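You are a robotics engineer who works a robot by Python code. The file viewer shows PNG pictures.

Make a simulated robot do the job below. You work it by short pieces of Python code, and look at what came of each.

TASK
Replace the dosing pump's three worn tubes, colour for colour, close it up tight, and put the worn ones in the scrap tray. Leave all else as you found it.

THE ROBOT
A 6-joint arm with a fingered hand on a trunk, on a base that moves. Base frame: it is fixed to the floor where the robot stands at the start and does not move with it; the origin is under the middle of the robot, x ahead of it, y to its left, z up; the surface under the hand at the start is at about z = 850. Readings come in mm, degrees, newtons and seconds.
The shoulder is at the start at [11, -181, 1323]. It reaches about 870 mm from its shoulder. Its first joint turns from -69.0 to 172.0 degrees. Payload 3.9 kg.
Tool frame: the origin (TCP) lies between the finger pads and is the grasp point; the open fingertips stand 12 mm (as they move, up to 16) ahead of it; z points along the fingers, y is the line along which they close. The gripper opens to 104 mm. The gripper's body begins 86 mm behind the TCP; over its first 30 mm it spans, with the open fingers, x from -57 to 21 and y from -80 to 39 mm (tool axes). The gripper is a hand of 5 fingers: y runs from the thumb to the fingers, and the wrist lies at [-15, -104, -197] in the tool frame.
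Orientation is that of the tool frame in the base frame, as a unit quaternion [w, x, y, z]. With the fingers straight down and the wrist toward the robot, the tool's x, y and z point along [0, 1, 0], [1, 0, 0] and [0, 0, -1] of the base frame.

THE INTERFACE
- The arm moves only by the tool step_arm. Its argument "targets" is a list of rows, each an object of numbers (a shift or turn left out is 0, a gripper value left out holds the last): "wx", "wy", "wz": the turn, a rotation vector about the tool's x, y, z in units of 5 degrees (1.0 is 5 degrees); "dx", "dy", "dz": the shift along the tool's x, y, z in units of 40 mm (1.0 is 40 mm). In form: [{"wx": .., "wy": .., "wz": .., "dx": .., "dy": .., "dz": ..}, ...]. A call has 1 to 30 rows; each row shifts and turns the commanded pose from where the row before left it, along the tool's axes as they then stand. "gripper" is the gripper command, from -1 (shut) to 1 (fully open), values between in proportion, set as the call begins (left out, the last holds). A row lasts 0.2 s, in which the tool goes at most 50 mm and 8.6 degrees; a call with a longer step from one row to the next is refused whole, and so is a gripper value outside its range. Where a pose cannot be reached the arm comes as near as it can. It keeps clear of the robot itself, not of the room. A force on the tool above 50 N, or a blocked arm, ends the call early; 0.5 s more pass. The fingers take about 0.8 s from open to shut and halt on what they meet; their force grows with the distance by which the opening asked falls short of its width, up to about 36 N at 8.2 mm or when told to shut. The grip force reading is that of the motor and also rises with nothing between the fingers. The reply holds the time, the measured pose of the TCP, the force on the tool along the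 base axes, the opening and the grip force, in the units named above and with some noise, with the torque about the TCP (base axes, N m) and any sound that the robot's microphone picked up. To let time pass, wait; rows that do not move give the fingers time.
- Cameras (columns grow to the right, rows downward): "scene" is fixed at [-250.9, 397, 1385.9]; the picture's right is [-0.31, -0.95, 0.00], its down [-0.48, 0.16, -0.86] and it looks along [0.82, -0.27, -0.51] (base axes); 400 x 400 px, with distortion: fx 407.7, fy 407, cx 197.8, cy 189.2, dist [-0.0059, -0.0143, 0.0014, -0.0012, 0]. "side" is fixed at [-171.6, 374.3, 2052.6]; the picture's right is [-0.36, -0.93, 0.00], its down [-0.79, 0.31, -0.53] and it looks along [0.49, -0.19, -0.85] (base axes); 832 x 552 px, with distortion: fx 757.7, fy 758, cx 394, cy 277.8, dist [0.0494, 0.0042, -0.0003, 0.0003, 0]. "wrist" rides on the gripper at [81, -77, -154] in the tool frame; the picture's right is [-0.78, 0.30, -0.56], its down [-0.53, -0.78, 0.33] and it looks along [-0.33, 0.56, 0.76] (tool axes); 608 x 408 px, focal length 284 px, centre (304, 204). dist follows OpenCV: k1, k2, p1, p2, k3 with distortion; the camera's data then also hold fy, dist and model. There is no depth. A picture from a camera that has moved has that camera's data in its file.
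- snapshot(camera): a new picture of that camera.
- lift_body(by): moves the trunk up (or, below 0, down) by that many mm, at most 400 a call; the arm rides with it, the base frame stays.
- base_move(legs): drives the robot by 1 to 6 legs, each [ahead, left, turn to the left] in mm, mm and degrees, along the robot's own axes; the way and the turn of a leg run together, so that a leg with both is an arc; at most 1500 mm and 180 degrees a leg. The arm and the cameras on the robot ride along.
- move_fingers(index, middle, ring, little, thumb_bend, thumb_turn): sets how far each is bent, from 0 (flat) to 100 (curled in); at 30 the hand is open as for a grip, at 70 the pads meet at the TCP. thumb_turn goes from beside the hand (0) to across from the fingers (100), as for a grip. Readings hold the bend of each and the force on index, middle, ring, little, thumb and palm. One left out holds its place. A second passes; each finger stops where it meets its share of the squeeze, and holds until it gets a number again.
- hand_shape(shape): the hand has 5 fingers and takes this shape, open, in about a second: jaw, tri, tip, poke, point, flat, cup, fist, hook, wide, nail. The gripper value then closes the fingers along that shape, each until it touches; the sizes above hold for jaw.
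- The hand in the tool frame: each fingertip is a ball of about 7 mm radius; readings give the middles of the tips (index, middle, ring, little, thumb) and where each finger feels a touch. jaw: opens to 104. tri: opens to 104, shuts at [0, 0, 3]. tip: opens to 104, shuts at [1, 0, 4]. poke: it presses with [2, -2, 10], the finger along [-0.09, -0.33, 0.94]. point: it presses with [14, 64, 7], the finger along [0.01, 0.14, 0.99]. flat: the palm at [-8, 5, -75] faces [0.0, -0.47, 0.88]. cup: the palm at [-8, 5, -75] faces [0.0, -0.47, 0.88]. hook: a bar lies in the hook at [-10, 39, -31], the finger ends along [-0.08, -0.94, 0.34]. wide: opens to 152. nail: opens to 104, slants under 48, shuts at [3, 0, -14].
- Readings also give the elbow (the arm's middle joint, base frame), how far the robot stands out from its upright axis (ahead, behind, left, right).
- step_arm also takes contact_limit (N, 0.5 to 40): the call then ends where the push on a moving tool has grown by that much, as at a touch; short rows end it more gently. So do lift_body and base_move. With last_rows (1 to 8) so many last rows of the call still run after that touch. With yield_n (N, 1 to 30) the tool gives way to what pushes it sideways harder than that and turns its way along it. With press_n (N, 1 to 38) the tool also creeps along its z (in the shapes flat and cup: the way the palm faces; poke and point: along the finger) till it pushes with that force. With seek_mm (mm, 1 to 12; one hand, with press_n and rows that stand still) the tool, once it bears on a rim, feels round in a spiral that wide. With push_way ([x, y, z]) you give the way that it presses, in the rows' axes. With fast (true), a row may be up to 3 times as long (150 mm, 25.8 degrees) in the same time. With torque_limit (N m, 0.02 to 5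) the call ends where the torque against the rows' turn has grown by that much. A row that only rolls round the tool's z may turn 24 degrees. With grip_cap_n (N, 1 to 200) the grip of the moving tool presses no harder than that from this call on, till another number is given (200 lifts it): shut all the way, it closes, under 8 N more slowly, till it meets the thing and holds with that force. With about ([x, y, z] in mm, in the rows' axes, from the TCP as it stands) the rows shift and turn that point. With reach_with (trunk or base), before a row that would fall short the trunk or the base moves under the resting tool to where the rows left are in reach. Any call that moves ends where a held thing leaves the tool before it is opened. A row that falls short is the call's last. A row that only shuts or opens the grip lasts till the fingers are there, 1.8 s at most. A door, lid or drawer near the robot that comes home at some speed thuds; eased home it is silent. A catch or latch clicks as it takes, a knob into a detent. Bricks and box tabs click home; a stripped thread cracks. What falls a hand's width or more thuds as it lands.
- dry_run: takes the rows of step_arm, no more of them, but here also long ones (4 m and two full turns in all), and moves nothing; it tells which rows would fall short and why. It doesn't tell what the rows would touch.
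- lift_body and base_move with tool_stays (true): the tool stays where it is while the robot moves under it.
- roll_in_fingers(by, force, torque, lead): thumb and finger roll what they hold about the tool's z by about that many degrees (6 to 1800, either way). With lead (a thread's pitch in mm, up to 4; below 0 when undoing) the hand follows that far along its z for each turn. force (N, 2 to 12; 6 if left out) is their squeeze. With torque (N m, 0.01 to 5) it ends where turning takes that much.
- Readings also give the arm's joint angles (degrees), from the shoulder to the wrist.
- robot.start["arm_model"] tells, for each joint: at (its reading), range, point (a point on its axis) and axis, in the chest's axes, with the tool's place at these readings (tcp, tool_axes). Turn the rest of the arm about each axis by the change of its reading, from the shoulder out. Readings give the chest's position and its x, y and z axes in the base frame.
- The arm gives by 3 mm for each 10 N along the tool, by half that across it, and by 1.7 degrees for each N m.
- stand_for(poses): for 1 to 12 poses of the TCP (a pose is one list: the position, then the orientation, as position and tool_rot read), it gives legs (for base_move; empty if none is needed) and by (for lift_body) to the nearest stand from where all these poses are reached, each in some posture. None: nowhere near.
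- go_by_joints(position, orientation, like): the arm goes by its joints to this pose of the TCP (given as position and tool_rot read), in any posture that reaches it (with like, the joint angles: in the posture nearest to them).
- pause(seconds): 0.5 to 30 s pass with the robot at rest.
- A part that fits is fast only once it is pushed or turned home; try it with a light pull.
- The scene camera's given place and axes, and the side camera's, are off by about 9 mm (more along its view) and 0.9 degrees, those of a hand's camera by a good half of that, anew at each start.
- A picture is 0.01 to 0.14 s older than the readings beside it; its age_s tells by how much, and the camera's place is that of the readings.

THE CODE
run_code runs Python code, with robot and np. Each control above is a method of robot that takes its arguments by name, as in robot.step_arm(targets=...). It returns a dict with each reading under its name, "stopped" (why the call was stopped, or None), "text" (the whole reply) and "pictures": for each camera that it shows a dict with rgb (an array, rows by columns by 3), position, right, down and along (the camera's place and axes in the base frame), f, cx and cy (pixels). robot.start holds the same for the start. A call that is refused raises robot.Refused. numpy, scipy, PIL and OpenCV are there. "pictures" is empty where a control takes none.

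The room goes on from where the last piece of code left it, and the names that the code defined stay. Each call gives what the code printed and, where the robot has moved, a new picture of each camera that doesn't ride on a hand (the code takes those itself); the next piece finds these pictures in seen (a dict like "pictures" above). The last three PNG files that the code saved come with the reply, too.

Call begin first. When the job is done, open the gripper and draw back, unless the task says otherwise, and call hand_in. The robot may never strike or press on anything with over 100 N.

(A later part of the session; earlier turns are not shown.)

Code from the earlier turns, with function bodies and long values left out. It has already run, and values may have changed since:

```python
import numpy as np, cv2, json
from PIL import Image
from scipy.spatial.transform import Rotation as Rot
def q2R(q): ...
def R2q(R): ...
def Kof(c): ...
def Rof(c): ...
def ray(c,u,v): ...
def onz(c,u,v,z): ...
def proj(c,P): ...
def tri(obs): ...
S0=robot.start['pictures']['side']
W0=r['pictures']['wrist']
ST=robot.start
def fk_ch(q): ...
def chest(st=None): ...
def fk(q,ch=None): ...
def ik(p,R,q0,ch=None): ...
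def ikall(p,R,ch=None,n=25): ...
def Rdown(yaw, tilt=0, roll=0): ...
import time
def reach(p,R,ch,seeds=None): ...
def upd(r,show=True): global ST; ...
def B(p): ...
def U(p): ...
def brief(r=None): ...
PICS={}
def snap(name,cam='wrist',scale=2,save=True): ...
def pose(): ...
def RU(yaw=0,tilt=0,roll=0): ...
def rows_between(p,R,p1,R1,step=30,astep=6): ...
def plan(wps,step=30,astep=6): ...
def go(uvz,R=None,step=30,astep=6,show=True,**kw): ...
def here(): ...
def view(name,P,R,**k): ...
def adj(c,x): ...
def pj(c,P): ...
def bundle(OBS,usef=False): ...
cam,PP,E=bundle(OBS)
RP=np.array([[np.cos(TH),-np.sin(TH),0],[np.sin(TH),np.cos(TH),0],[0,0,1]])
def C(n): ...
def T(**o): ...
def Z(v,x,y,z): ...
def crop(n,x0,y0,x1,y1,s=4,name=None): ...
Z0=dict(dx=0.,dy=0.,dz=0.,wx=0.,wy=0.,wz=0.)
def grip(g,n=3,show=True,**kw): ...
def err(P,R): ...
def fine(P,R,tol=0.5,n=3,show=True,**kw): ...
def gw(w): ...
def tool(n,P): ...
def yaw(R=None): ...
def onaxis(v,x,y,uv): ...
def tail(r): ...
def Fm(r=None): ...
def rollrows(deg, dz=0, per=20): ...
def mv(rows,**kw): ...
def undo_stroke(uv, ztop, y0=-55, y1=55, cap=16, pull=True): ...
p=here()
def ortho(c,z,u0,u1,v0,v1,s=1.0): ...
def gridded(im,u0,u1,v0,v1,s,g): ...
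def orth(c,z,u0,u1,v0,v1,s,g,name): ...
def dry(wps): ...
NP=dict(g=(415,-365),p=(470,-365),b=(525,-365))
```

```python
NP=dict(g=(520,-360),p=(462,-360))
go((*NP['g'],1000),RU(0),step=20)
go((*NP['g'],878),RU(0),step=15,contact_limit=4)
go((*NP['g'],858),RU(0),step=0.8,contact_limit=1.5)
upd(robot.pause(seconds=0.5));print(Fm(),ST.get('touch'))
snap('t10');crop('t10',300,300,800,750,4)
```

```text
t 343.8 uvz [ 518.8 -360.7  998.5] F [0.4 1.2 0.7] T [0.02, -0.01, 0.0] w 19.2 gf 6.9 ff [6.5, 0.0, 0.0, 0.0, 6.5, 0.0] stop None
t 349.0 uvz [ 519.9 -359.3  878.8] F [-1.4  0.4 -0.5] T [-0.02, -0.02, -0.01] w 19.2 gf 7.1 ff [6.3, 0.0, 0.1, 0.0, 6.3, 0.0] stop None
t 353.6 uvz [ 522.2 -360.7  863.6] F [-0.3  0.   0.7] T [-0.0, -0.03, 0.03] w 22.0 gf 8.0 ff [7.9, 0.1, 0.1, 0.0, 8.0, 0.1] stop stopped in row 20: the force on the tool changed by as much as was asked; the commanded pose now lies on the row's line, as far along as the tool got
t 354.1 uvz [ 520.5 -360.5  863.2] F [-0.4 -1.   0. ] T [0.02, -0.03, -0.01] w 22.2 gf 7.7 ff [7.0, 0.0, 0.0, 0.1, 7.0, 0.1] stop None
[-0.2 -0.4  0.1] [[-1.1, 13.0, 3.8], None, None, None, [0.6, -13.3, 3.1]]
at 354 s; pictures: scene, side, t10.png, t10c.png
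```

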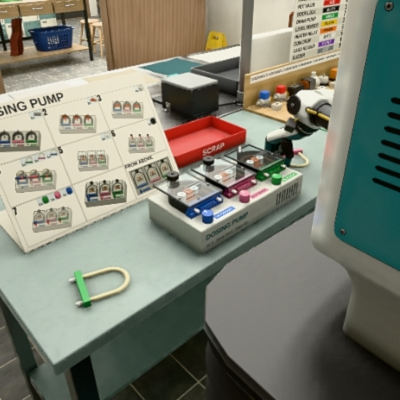

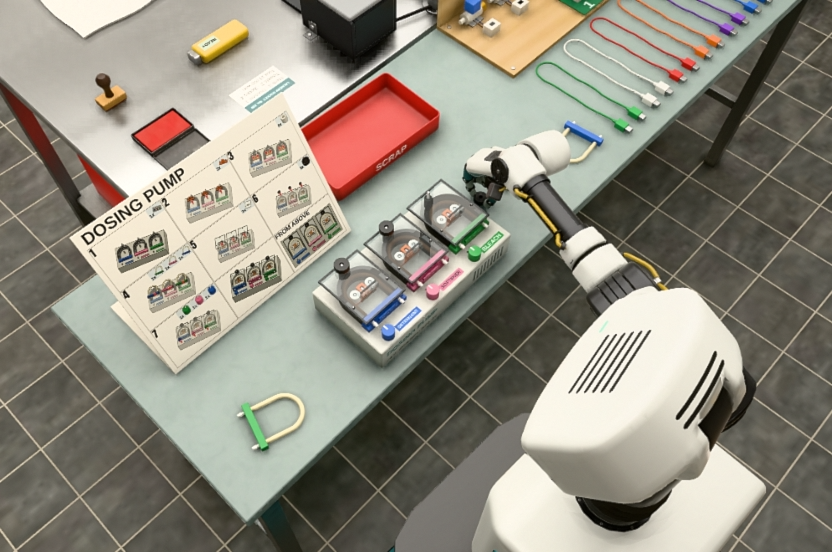

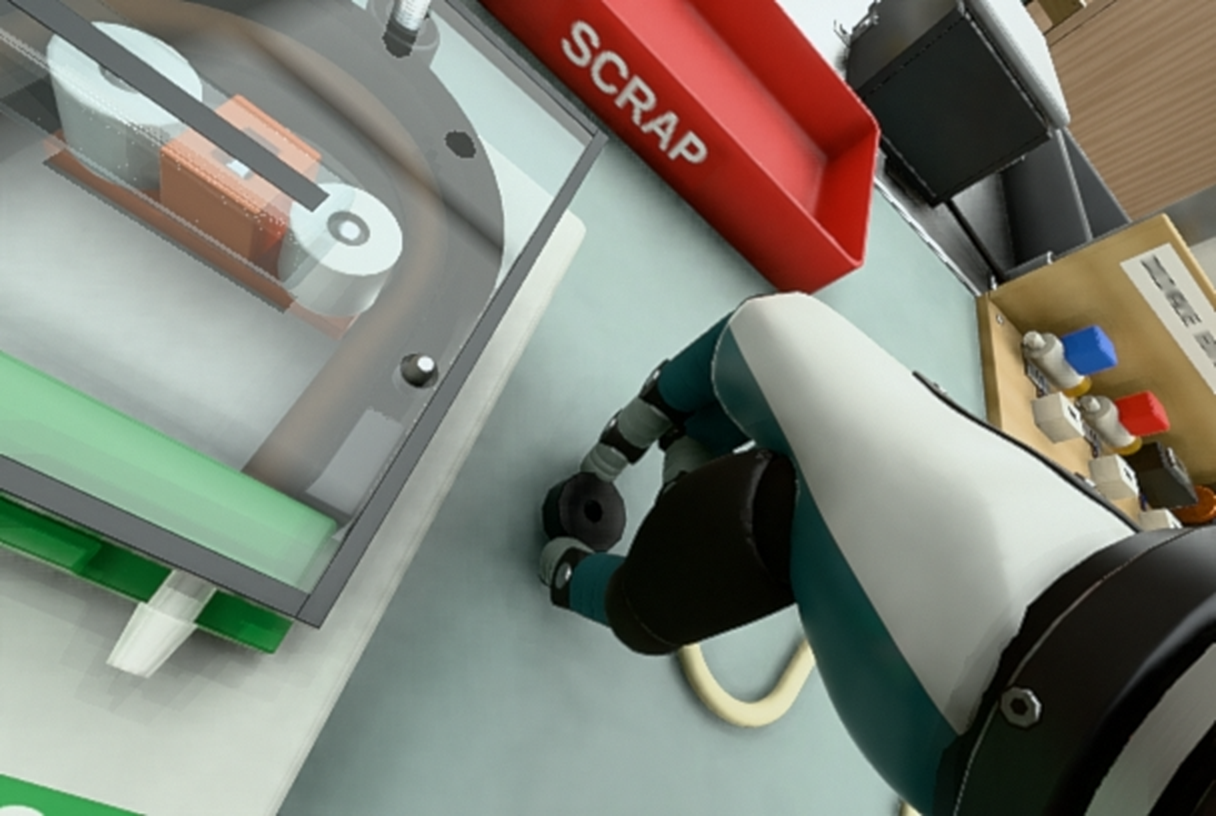

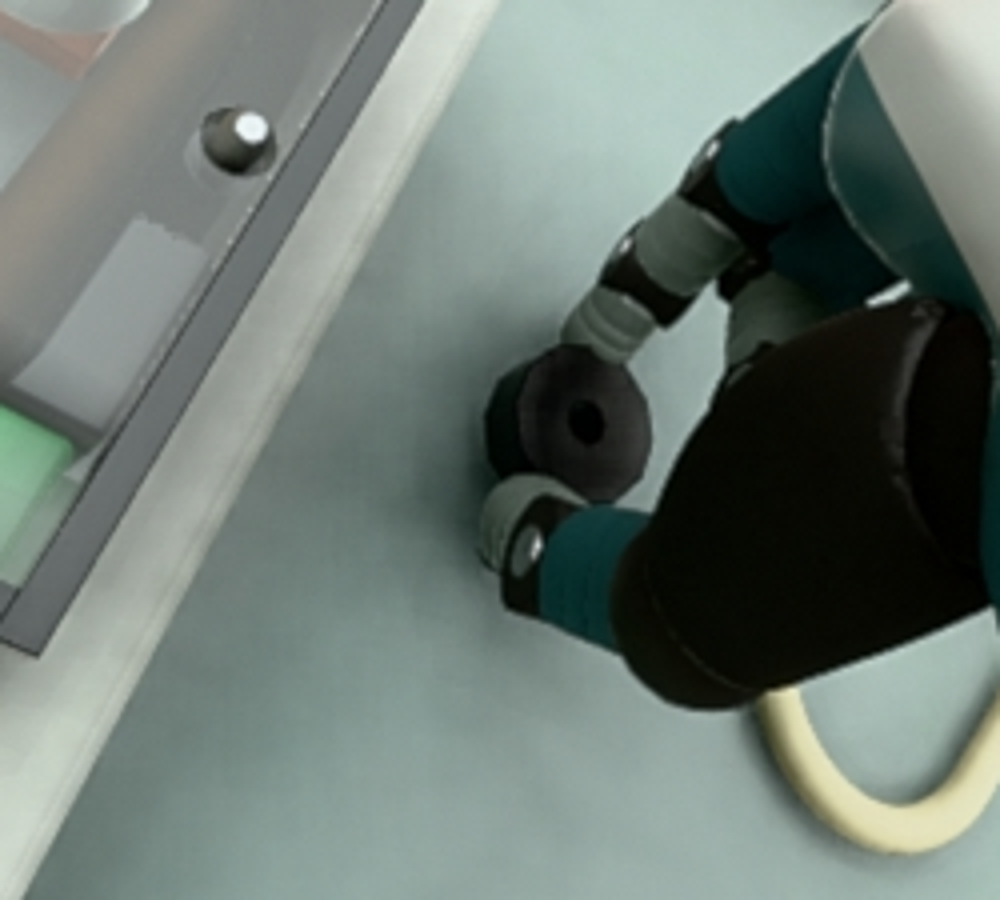

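```python
grip(gw(40),n=2,show=False)
go((*NP['g'],900),RU(0),step=10,show=False)
snap('t11');crop('t11',300,300,800,750,4)
go((*NP['g'],995),RU(0),show=False)
UVN=dict(g=(558.3,-244.4),p=(558.3,-134.0),b=(558.3,-23.6))
go((*UVN['p'],995),RU(0),show=False)
print(dry([((*UVN['p'],956),RU(0)),((*UVN['p'],956),RU(-55)),((*UVN['p'],956),RU(0)),((*UVN['p'],956),RU(55))]))
go((*UVN['p'],955.5),RU(0),step=8,contact_limit=3)
zt=956.3;t0=time.time()
for i in range(3):
    o=undo_stroke(UVN['p'],zt,pull=False);zt+=0.28
    if o!='on':break
print(time.time()-t0)
snap('t12');crop('t12',400,300,800,700,5)
```

```text
every row is in reach
t 362.5 uvz [ 556.5 -133.2  954.8] F [-0.3  0.  -0.2] T [0.01, 0.0, -0.02] w 40.4 gf 0.1 ff [0.1, 0.0, 0.0, 0.0, 0.0, 0.1] stop None
bad width 19.7
4.930995464324951
at 366 s; pictures: scene, side, t11c.png, t12.png, t12c.png
```

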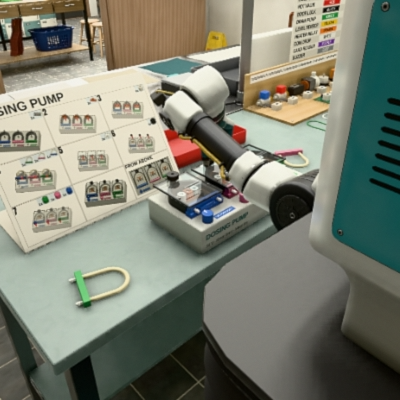

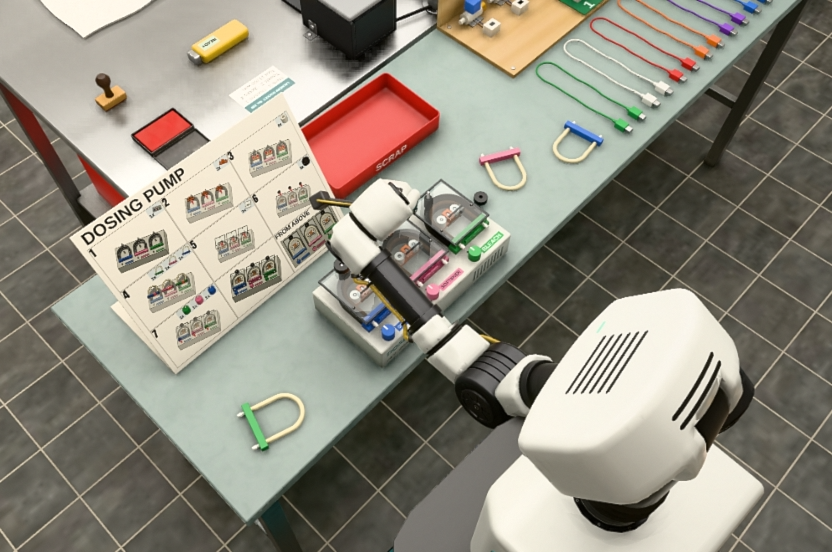

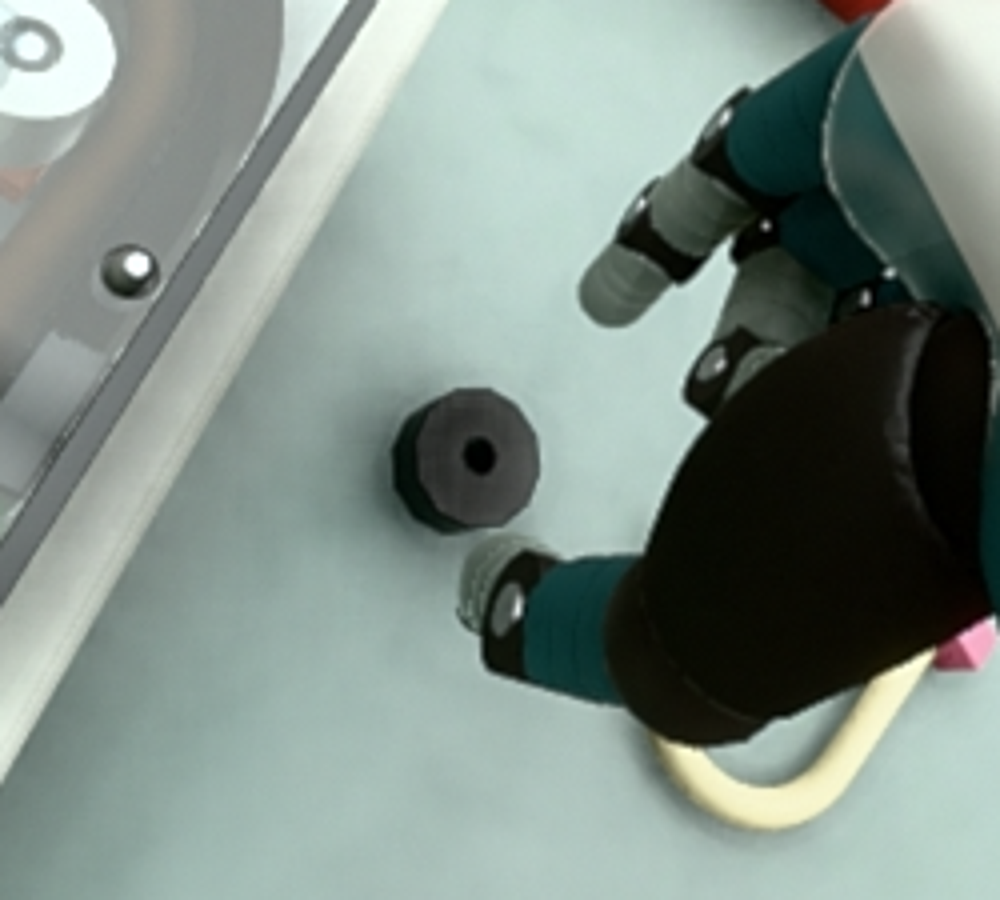

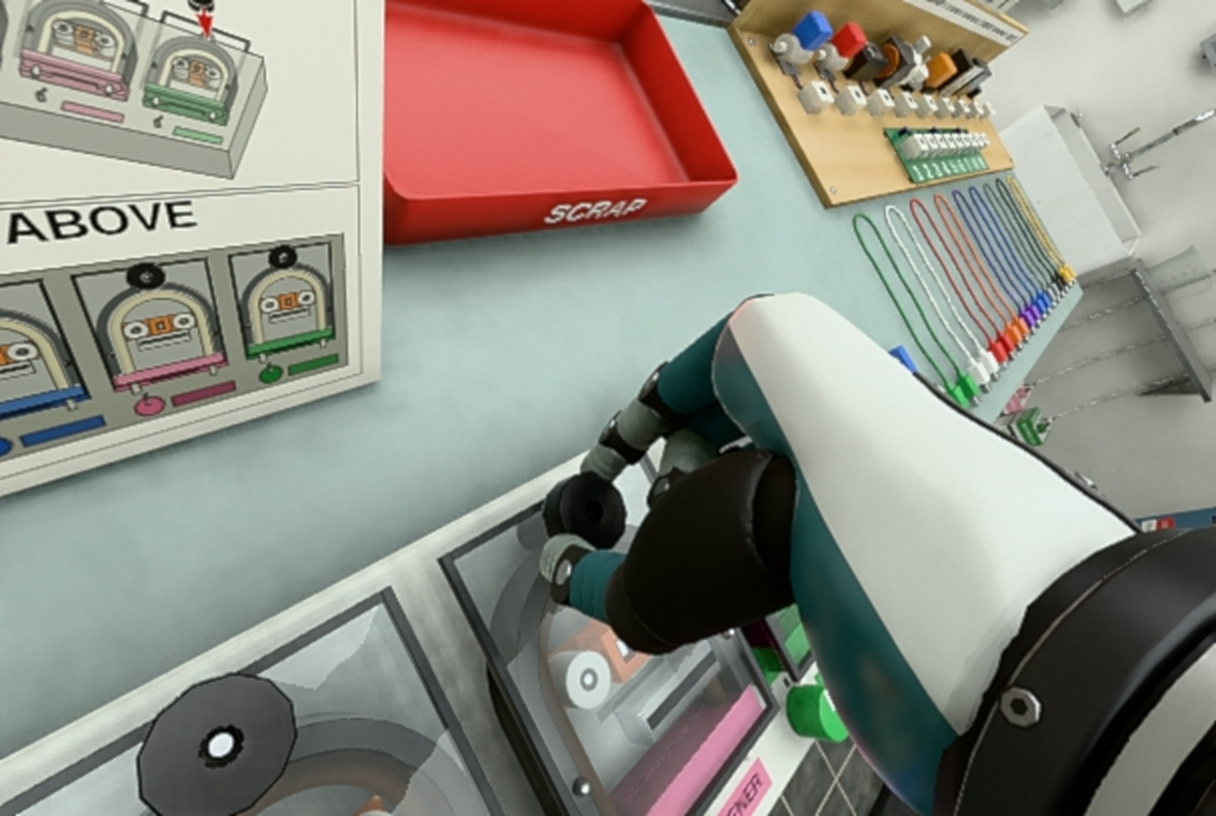

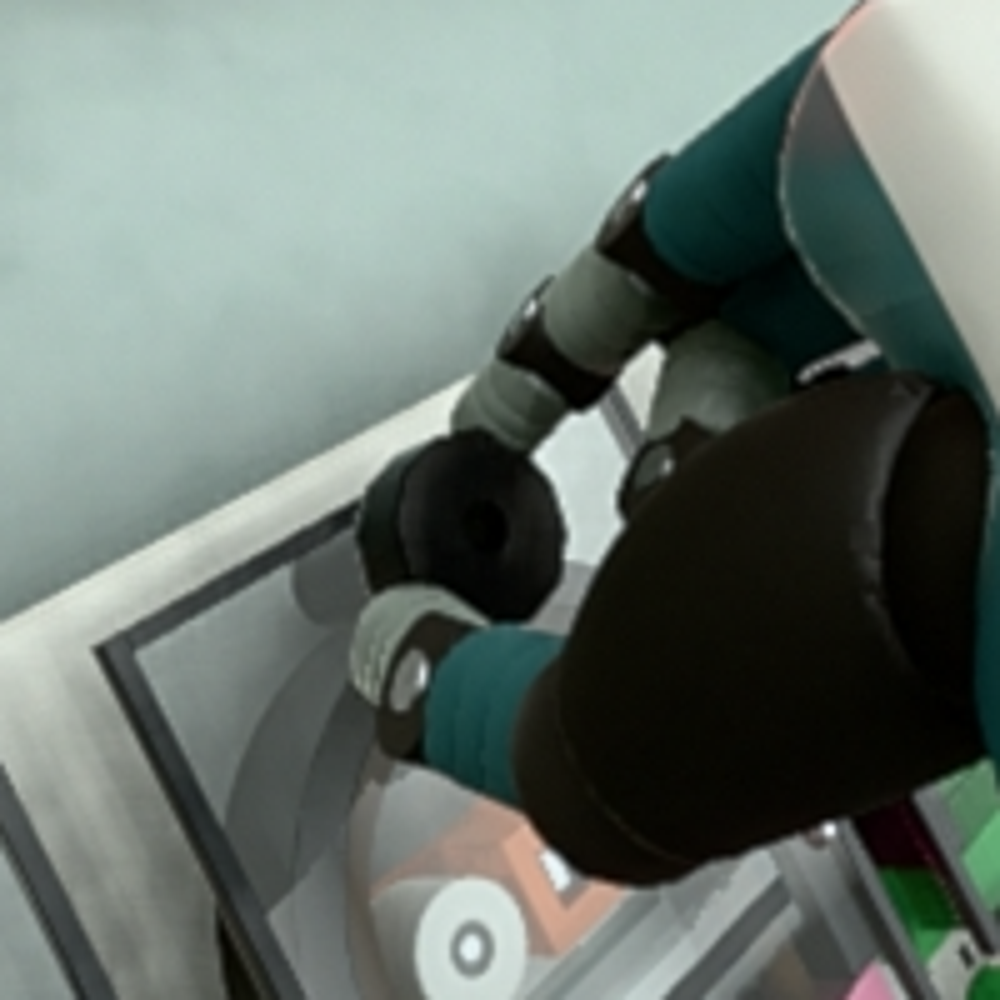

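```python
print(Z('t11',300+479/2,300+456/2,865))
NP['g']=tuple(Z('t11',300+479/2,300+456/2,865)[:2])
for i in range(12):
    mv([dict(wz=-3/5)]+[dict(Z0)]*1);print(round(yaw(),1),ST['torque'],Fm(),ST['finger forces'][0],ST['gripper_width'],ST.get('touch')[0],ST.get('touch')[4],[l for l in ST['text'].split('\n') if 'sound' in l or 'hear' in l])
snap('t13');crop('t13',400,300,800,700,5)
```

```text
[ 520.6 -359.1  865. ]
-52.2 [-0.03, 0.01, -0.05] [ 1.1 -2.6  0.1] 16.3 19.5 [0.1, 14.4, 4.4] [0.0, -13.3, 2.7] []
-49.3 [0.0, -0.01, -0.05] [ 2.3 -2.9 -0.1] 16.5 19.4 [0.9, 14.1, 4.1] [1.3, -12.5, 0.3] []
-46.1 [0.01, -0.07, -0.06] [ 0.3 -3.2 -0.1] 16.1 19.4 [0.7, 13.1, 4.9] [0.8, -12.7, 1.8] []
-43.2 [-0.05, -0.02, -0.06] [ 0.7 -2.3 -0.2] 16.2 19.3 [0.5, 13.7, 4.0] [0.4, -12.6, 2.3] []
-40.1 [-0.01, -0.02, -0.05] [ 1.  -1.8  0.3] 16.2 19.2 [1.2, 13.6, 4.1] [-1.6, -13.2, 1.7] []
-36.9 [-0.02, -0.06, -0.03] [ 1.8 -1.8  0. ] 16.2 19.2 [0.6, 14.1, 4.6] [-1.3, -13.1, 2.6] []
-33.8 [-0.02, -0.04, -0.03] [ 1.4 -0.6  1.4] 16.2 19.2 [0.8, 13.7, 3.4] [-1.0, -13.2, 2.1] []
-30.9 [-0.05, -0.04, -0.04] [ 1.5 -1.8 -0.4] 16.1 19.2 [0.6, 14.5, 4.2] [-0.2, -12.5, 2.4] []
-28.0 [0.0, -0.06, -0.04] [ 0.4 -3.6 -0.4] 15.7 19.3 [3.6, 13.4, 4.5] [-1.7, -13.2, 1.5] []
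-25.0 [-0.04, -0.05, 0.04] [-0.1 -4.7  0. ] 16.0 18.5 [4.5, 12.3, 3.7] [-2.9, -12.6, 2.5] []
-22.1 [-0.02, -0.02, 0.03] [-1.4 -7.6  0.8] 17.2 18.8 [6.8, 11.8, 5.8] [0.6, -14.1, 2.9] []
-19.1 [-0.05, -0.01, 0.05] [-0.8 -8.9 -0.2] 17.5 18.8 [5.5, 11.8, 4.8] [2.6, -14.3, 2.8] []
at 373 s; pictures: scene, side, t13.png, t13c.png
```

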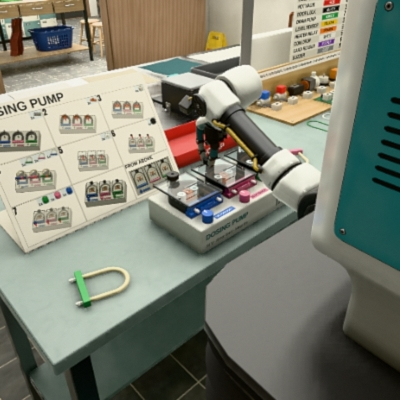

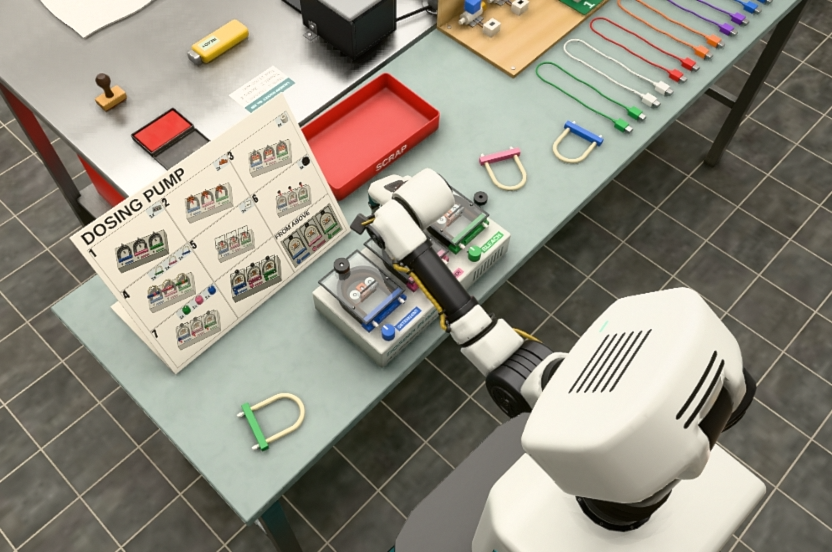

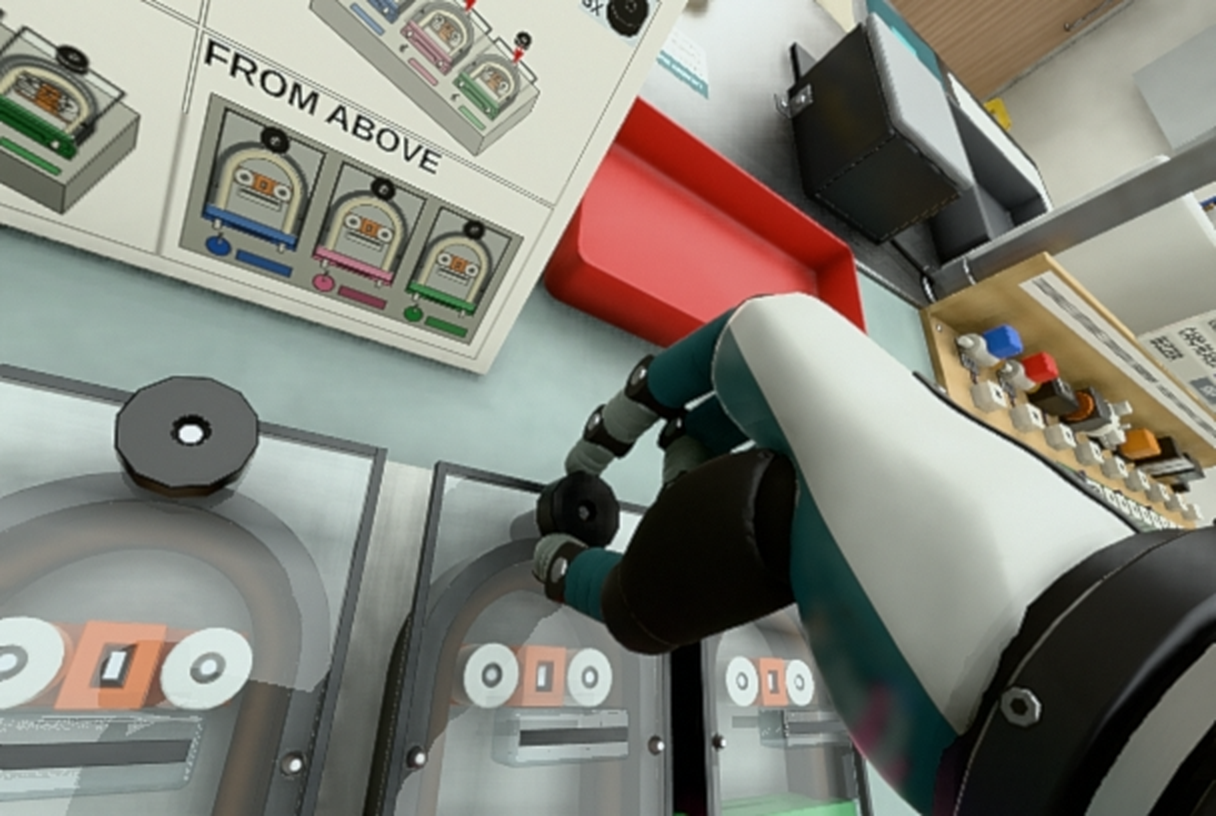

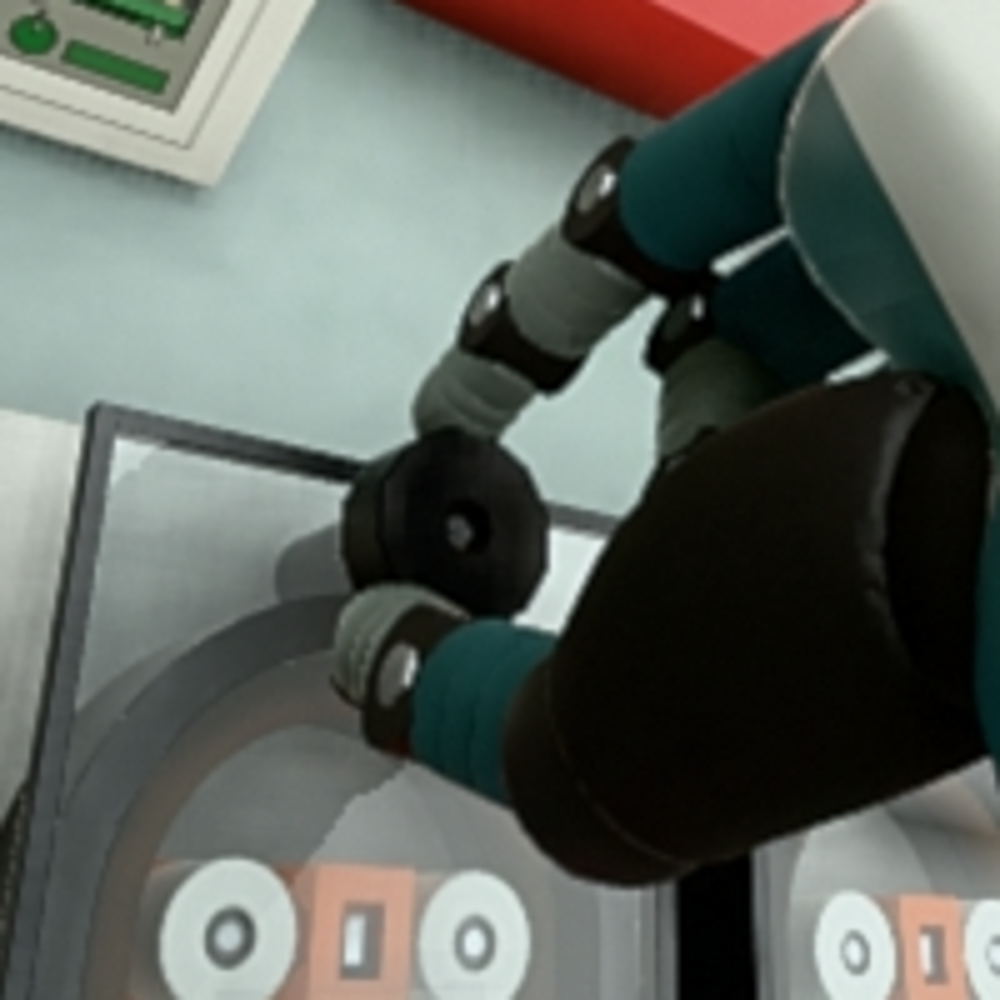

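```python
def undo_stroke(uv,ztop,y0=-55,y1=55,cap=8,pull=True):
    d=y0-yaw()
    if abs(d)>3: mv(rollrows(d))
    go((uv[0],uv[1],ztop-1.0),RU(y0),show=False)
    p0=here()
    grip(-1,grip_cap_n=cap,n=1,show=False)
    w=ST['gripper_width'];tips=ST['fingertips'];ff=ST['finger forces']
    if not 17<w<29: print('bad width',w);return 'bad'
    r=mv(rollrows(y1-y0,per=14)+[dict(Z0)]*2)
    F0=Fm();T0=ST['torque'][2];p1=here();out='on';tch=ST.get('touch')
    if r['stopped']: print(r['stopped']);return 'bad'
    F1=F0
    if pull:
        for k in range(3):
            mv([dict(dz=-1.5/40)]+[dict(Z0)]*3);F1=Fm()
            if F1[2]<-1.5: break
        else: out='free'
    print('p0',p0,'w',w,ff[0],ff[4],'p1',p1,'F0',F0,'Tz',T0,tch and (tch[0],tch[4]),'F1',F1,'z',here()[2].round(1),out)
    if out=='on':
        if pull: mv([dict(dz=1.5*(k+1)/40)])
        grip(gw(36),n=1,show=False)
    return out
grip(gw(36),n=1,show=False)
zt=956.4;t0=time.time()
for i in range(7):
    o=undo_stroke(UVN['p'],zt,pull=False);zt+=0.28
    if o!='on':break
print(time.time()-t0)
snap('t13');crop('t13',400,300,800,700,5)
```

```text
p0 [ 556.3 -133.4  954. ] w 22.5 6.1 4.7 p1 [ 556.  -134.   954.7] F0 [-4.1 -1.3  1.2] Tz -0.04 ([-0.6, 12.2, 3.9], [1.0, -14.5, 3.1]) F1 [-4.1 -1.3  1.2] z 954.7 on
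p0 [ 559.7 -134.2  954.8] w 25.3 5.7 5.3 p1 [ 558.2 -134.   955.7] F0 [-3.7 -0.7 -0.2] Tz -0.04 ([0.6, 12.4, 2.8], [1.5, -13.7, 3.1]) F1 [-3.7 -0.7 -0.2] z 955.7 on
bad width 16.4
36.26907563209534
at 395 s; pictures: scene, side, t13.png, t13c.png
```

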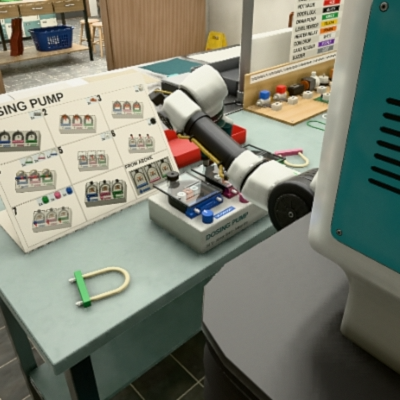

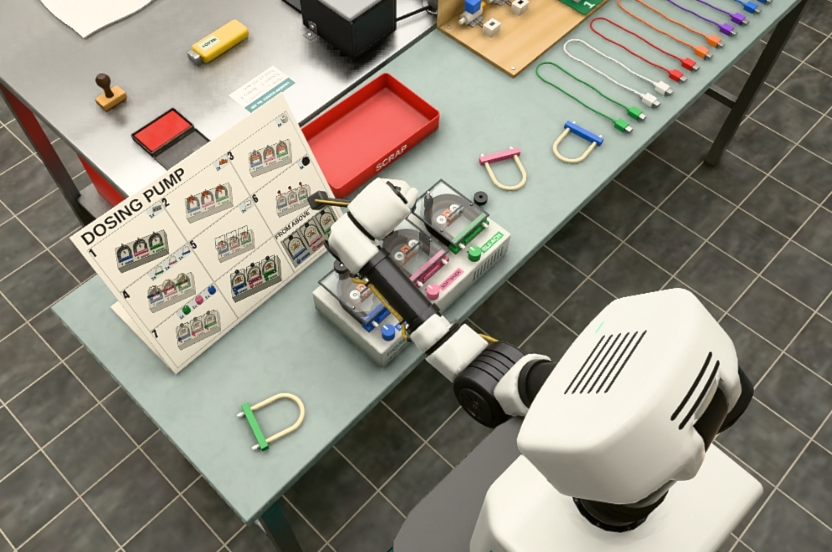

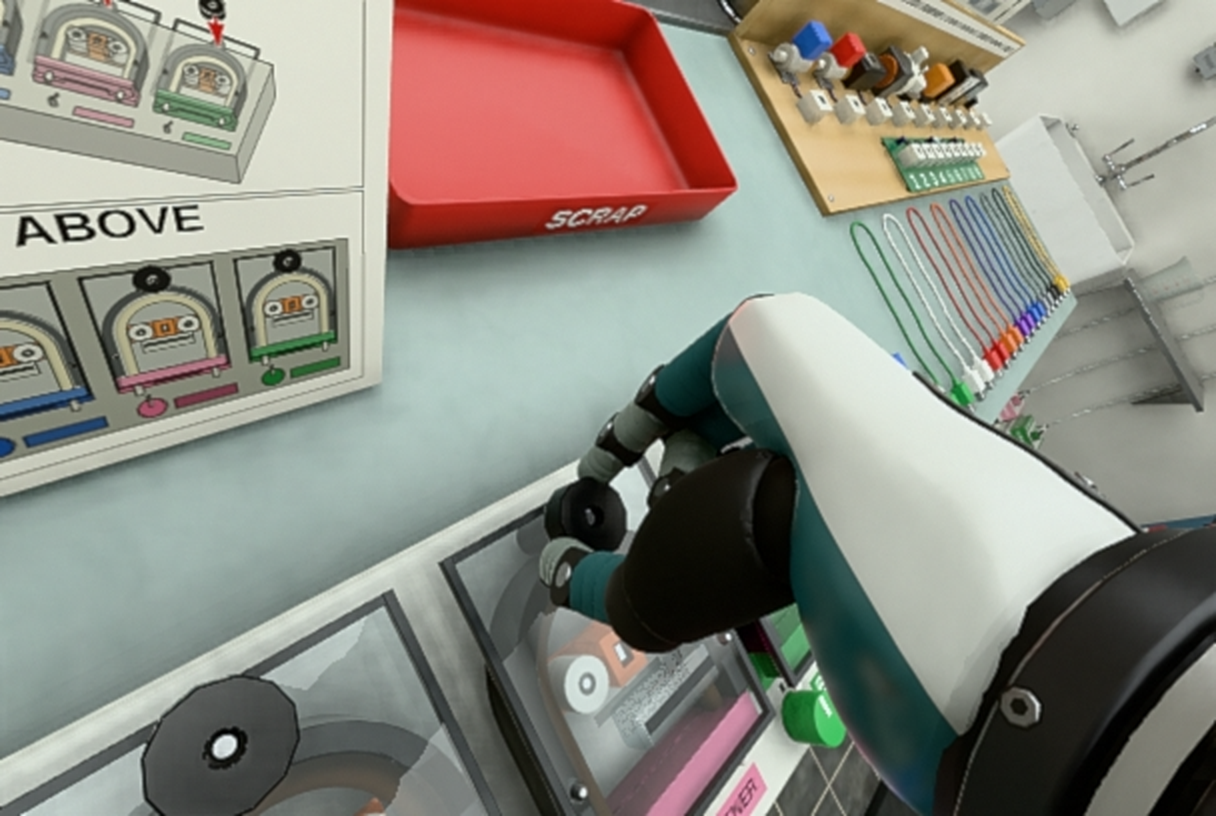

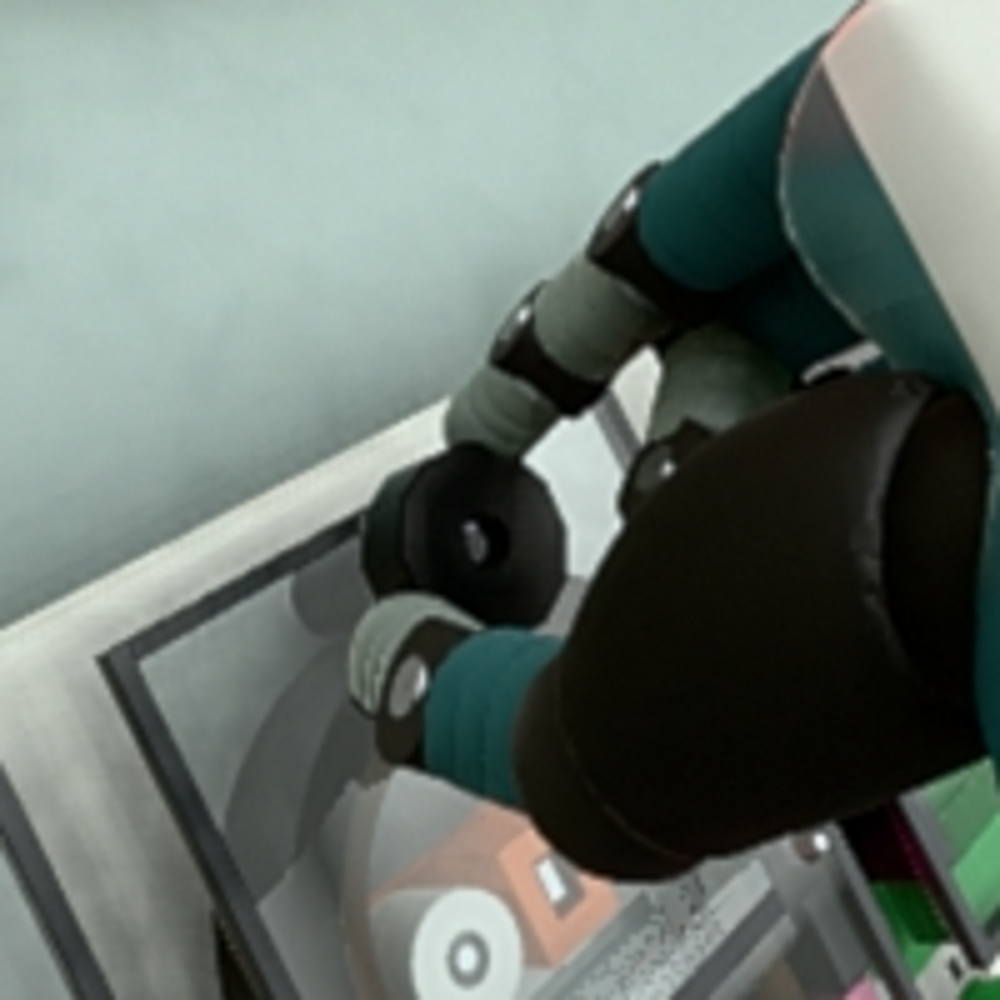

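```python
def undo_stroke(uv,ztop,y0=-55,y1=55,cap=8,pull=True):
    d=y0-yaw()
    if abs(d)>3: mv(rollrows(d))
    go((uv[0],uv[1],ztop-1.0),RU(y0),show=False)
    p0=here()
    grip(-1,grip_cap_n=cap,n=1,show=False)
    w=ST['gripper_width'];tips=ST['fingertips'];ff=ST['finger forces']
    if tips[0][1]-tips[4][1]<30 or min(ff[0],ff[4])<1.5: print('bad grip',w,tips,ff);return 'bad'
    r=mv(rollrows(y1-y0,per=14)+[dict(Z0)]*2)
    F0=Fm();T0=ST['torque'][2];p1=here();out='on';tch=ST.get('touch')
    if r['stopped']: print(r['stopped']);return 'bad'
    F1=F0
    if pull:
        for k in range(3):
            mv([dict(dz=-1.5/40)]+[dict(Z0)]*3);F1=Fm()
            if F1[2]<-1.5: break
        else: out='free'
    print('p0',p0,'w',w,ff[0],ff[4],'p1',p1,'F0',F0,'Tz',T0,tch and (tch[0],tch[4]),'F1',F1,'z',here()[2].round(1),out)
    if out=='on':
        if pull: mv([dict(dz=1.5*(k+1)/40)])
        grip(gw(36),n=1,show=False)
    return out
grip(gw(36),n=1,show=False)
UVN['p']=(557.6,-134.2)
zt=957;t0=time.time()
for i in range(14):
    o=undo_stroke(UVN['p'],zt,pull=i>=5);zt=min(960.2,zt+0.28)
    if o!='on':break
print(i,time.time()-t0)
snap('t13');crop('t13',400,300,800,700,5)
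```

```text
p0 [ 556.6 -133.8  955.1] w 22.6 7.8 6.6 p1 [ 557.2 -134.4  955.8] F0 [-2.2 -1.5  1.6] Tz -0.04 ([0.1, 12.8, 3.8], [-1.1, -14.3, 4.0]) F1 [-2.2 -1.5  1.6] z 955.8 on
p0 [ 558.4 -134.3  956.8] w 21.0 8.7 7.1 p1 [ 557.8 -134.   957.7] F0 [-1.9 -1.1  0. ] Tz -0.01 ([-0.2, 11.8, 4.7], [1.3, -13.5, 3.0]) F1 [-1.9 -1.1  0. ] z 957.7 on
p0 [ 557.5 -134.5  958.6] w 23.9 7.1 7.1 p1 [ 557.6 -135.2  957.9] F0 [-1.5 -1.3  1.4] Tz 0.0 ([-1.2, 12.9, 3.5], [0.8, -14.2, 2.7]) F1 [-1.5 -1.3  1.4] z 957.9 on
p0 [ 557.  -135.1  956.3] w 21.5 6.5 7.5 p1 [ 557.  -135.2  956.6] F0 [-3.4  0.4 -0. ] Tz -0.02 ([1.6, 12.9, 5.1], [-0.4, -14.1, 2.7]) F1 [-3.4  0.4 -0. ] z 956.6 on
p0 [ 557.1 -135.5  955.9] w 21.3 7.5 7.7 p1 [ 556.9 -135.   956.3] F0 [-1.  -2.7  0.1] Tz -0.04 ([0.2, 12.9, 4.0], [0.6, -14.2, 3.4]) F1 [-1.  -2.7  0.1] z 956.3 on
p0 [ 558.3 -133.9  957.5] w 22.6 5.5 4.5 p1 [ 556.4 -134.2  956.7] F0 [-5.5  0.4  0.3] Tz -0.03 ([-0.9, 13.7, 3.3], [-1.2, -14.3, 3.5]) F1 [-5.7  0.5 -3.5] z 957.0 on
p0 [ 557.7 -133.8  957.5] w 23.1 6.8 6.7 p1 [ 558.4 -134.6  957.7] F0 [-1.7 -1.9  0.2] Tz -0.02 ([0.4, 12.3, 4.5], [0.0, -13.1, 3.1]) F1 [-2.4 -1.1 -4.1] z 959.0 on
p0 [ 555.6 -133.4  955.8] w 25.5 5.2 4.5 p1 [ 556.  -133.9  957.2] F0 [-0.3 -3.5 -0.4] Tz -0.03 ([-0.3, 12.9, 3.4], [0.8, -12.8, 3.7]) F1 [-0.1 -2.9 -3.3] z 958.2 on
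p0 [ 557.7 -132.9  957.7] w 21.6 9.1 7.3 p1 [ 558.4 -134.3  959.1] F0 [-2.3 -2.9 -0.6] Tz -0.03 ([0.8, 13.6, 3.9], [-1.5, -14.2, 3.0]) F1 [-1.2 -2.6 -3.3] z 959.8 on
p0 [ 558.3 -134.   959.3] w 23.0 9.3 6.8 p1 [ 558.3 -134.5  960.3] F0 [-1.1 -1.1  0.5] Tz -0.05 ([-0.7, 12.0, 2.8], [1.1, -14.1, 2.8]) F1 [-1.2 -2.3 -3.1] z 960.9 on
p0 [ 557.7 -131.8  959.5] w 27.2 3.1 3.5 p1 [ 555.6 -134.5  958.3] F0 [-3.4 -4.1  1.1] Tz -0.04 ([-0.3, 12.7, 3.9], [1.4, -12.8, 2.6]) F1 [-3.3 -3.6 -1.6] z 958.5 on
p0 [ 556.8 -134.3  959. ] w 22.0 7.1 4.7 p1 [ 556.8 -134.1  959.1] F0 [ 1.2 -1.9 -0.1] Tz 0.02 ([0.9, 12.3, 4.5], [-1.7, -13.6, 2.8]) F1 [ 0.7 -0.8 -0.2] z 964.1 free
11 196.86304783821106
at 501 s; pictures: scene, side, t13.png, t13c.png
```

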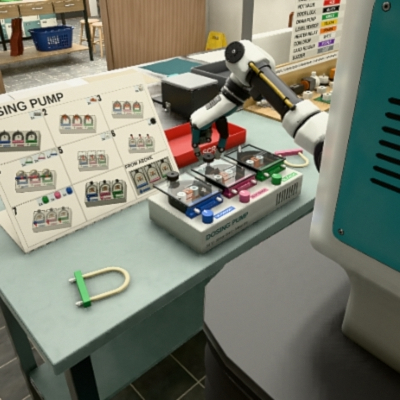

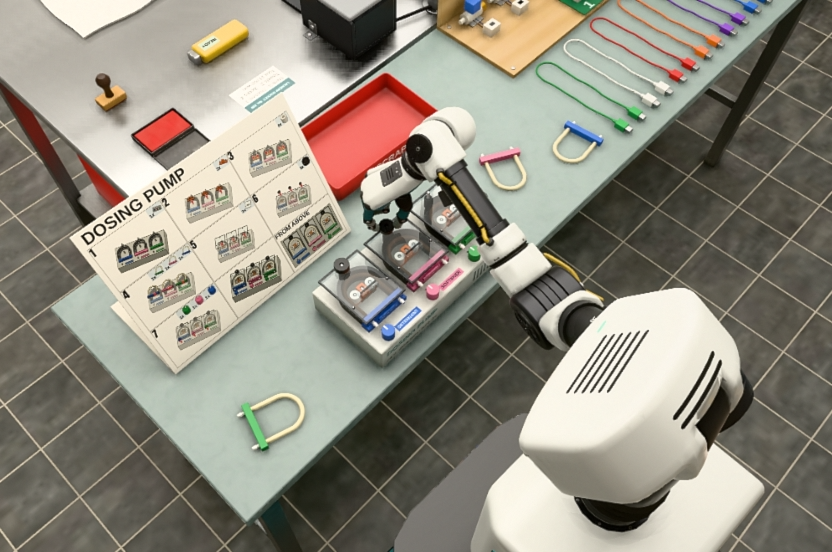

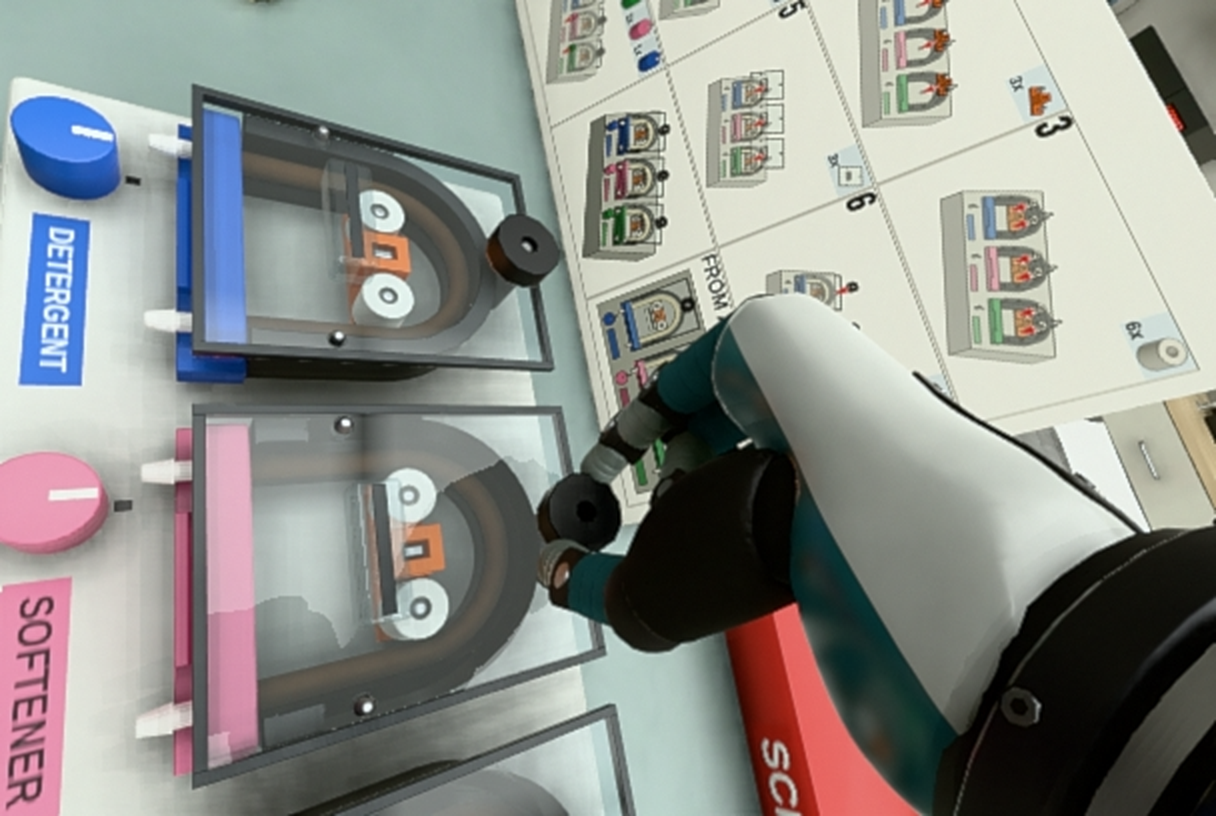

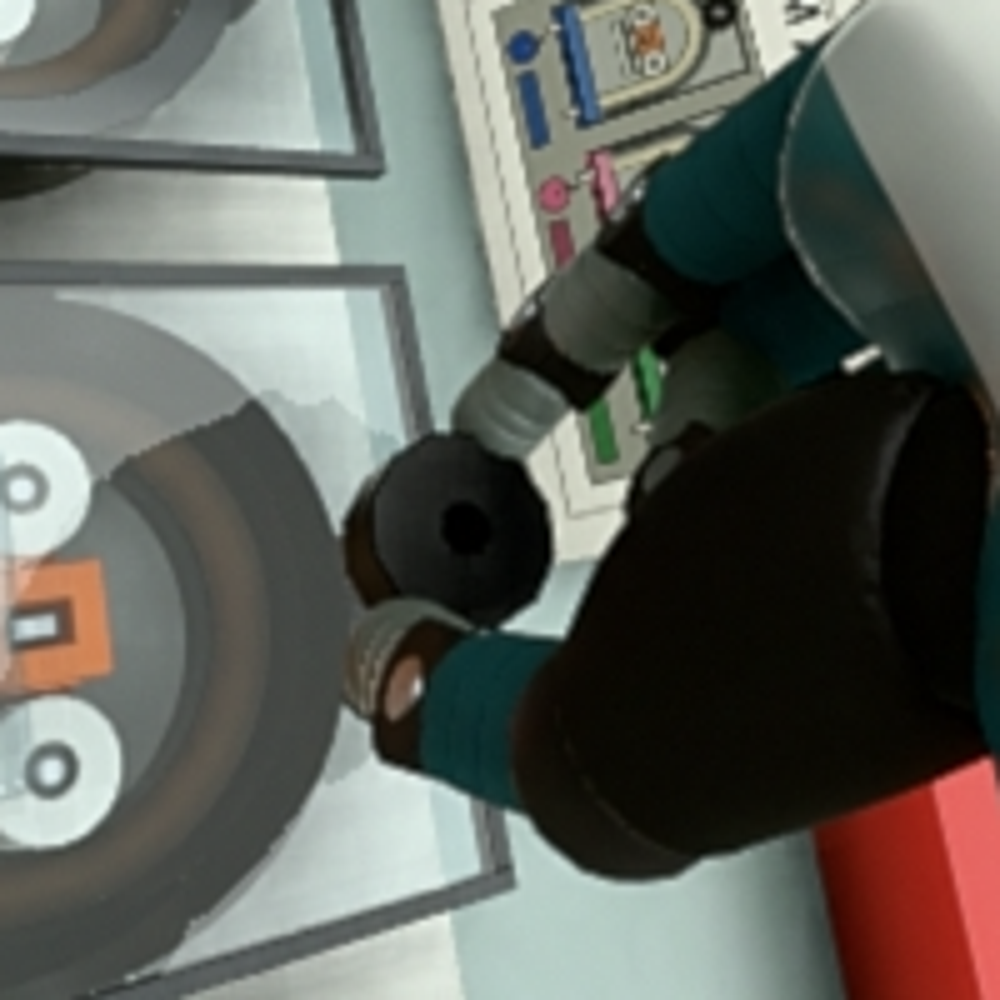

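```python
CMD=[None,None];NB=[1]
def resync():
    CMD[0],CMD[1]=pose();NB[0]=1
def integ(p,R,rows):
    for w in rows:
        p=p+R@np.array([w.get('dx',0),w.get('dy',0),w.get('dz',0)])*40
        R=R@Rot.from_rotvec(np.radians(5*np.array([w.get('wx',0),w.get('wy',0),w.get('wz',0)]))).as_matrix()
    return p,R
SOUNDS=[]
def mv(rows,**kw):
    r=upd(robot.step_arm(targets=rows,**kw),False)
    for l in r['text'].split('\n'):
        if any(s in l.lower() for s in('sound','heard','click','thud','crack','microph')): print('SOUND',l);SOUNDS.append((r['time'],l))
    if r['stopped'] or any(k in kw for k in('press_n','yield_n','seek_mm','about')): resync();return r
    p,R=integ(CMD[0],CMD[1],rows);pm,Rm=pose()
    moved=any(abs(v)>0 for w in rows for v in w.values())
    if np.linalg.norm(r['force'])<2.2 and moved:
        if np.linalg.norm(pm-p)>4: print('  (pose off by',U(pm-p),')');NB[0]=0
        NB[0]=min(NB[0]+1,6);a=1/NB[0]
        p=p+a*(pm-p);R=Rot.from_rotvec(a*Rot.from_matrix(Rm@R.T).as_rotvec()).as_matrix()@R
    CMD[0],CMD[1]=p,R
    return r
def plan(wps,step=30,astep=6):
    p,R=CMD;rows=[]
    for w in wps:
        p1=B(w[0]);R1=R if len(w)<2 or w[1] is None else w[1]
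        rows+=rows_between(p,R,p1,R1,step,astep);p,R=p1,R1
    return rows
def go(uvz,R=None,step=30,astep=6,show=True,**kw):
    rows=plan([(uvz,R)],step,astep)
    while rows:
        r=mv(rows[:30],**kw);rows=rows[30:]
        if r['stopped']: break
    if show: brief()
    return r
def grip(g,n=3,show=True,**kw):
    r=mv([dict(Z0) for i in range(n)],gripper=float(g),**kw)
    if show: brief(); print('  tips',ST['fingertips'],ST.get('touch'))
    return r
def cmd(): return U(CMD[0])
def rest(s=0.5): return upd(robot.pause(seconds=s),False)
resync()
p=here();go((p[0],p[1],985),None,step=3,contact_limit=4)
go((p[0],p[1],1000),RU(0))
snap('t14');crop('t14',300,300,800,750,4)
go((*NP['p'],990),RU(0),step=20)
go((*NP['p'],876),RU(0),step=15,contact_limit=4)
go((*NP['p'],858),RU(0),step=0.8,contact_limit=1.5)
rest();print(Fm(),ST.get('touch'))
snap('t15');crop('t15',300,300,800,750,4)
```

```text
t 502.6 uvz [ 556.  -134.2  985.4] F [ 0.7 -0.2 -0.4] T [0.06, 0.01, 0.03] w 23.1 gf 3.8 ff [3.8, 0.1, 0.0, 0.1, 3.8, 0.0] stop None
t 504.9 uvz [ 556.4 -133.9  999.9] F [-0.3 -0.3 -0.2] T [-0.01, -0.02, -0.01] w 22.5 gf 3.3 ff [3.7, 0.1, 0.0, 0.1, 3.6, 0.1] stop None
t 508.5 uvz [ 463.4 -358.8  990. ] F [0.2 0.  0.7] T [0.0, 0.01, 0.0] w 22.0 gf 3.8 ff [3.7, 0.0, 0.0, 0.1, 3.7, 0.0] stop None
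t 514.2 uvz [ 461.1 -360.3  874.1] F [ 0.   0.3 -0.7] T [0.02, -0.02, 0.0] w 22.0 gf 3.1 ff [3.7, 0.1, 0.1, 0.0, 3.8, 0.0] stop None
t 517.9 uvz [ 461.7 -361.2  866.1] F [-0.2  0.2  0.1] T [0.01, 0.04, 0.01] w 22.1 gf 3.1 ff [3.8, 0.0, 0.0, 0.0, 3.7, 0.1] stop stopped in row 16: the force on the tool changed by as much as was asked; the commanded pose now lies on the row's line, as far along as the tool got
[0.1 0.4 0.3] [[0.7, 13.5, 4.2], None, None, None, [-1.3, -14.0, 2.8]]
at 518 s; pictures: scene, side, t14c.png, t15.png, t15c.png
```

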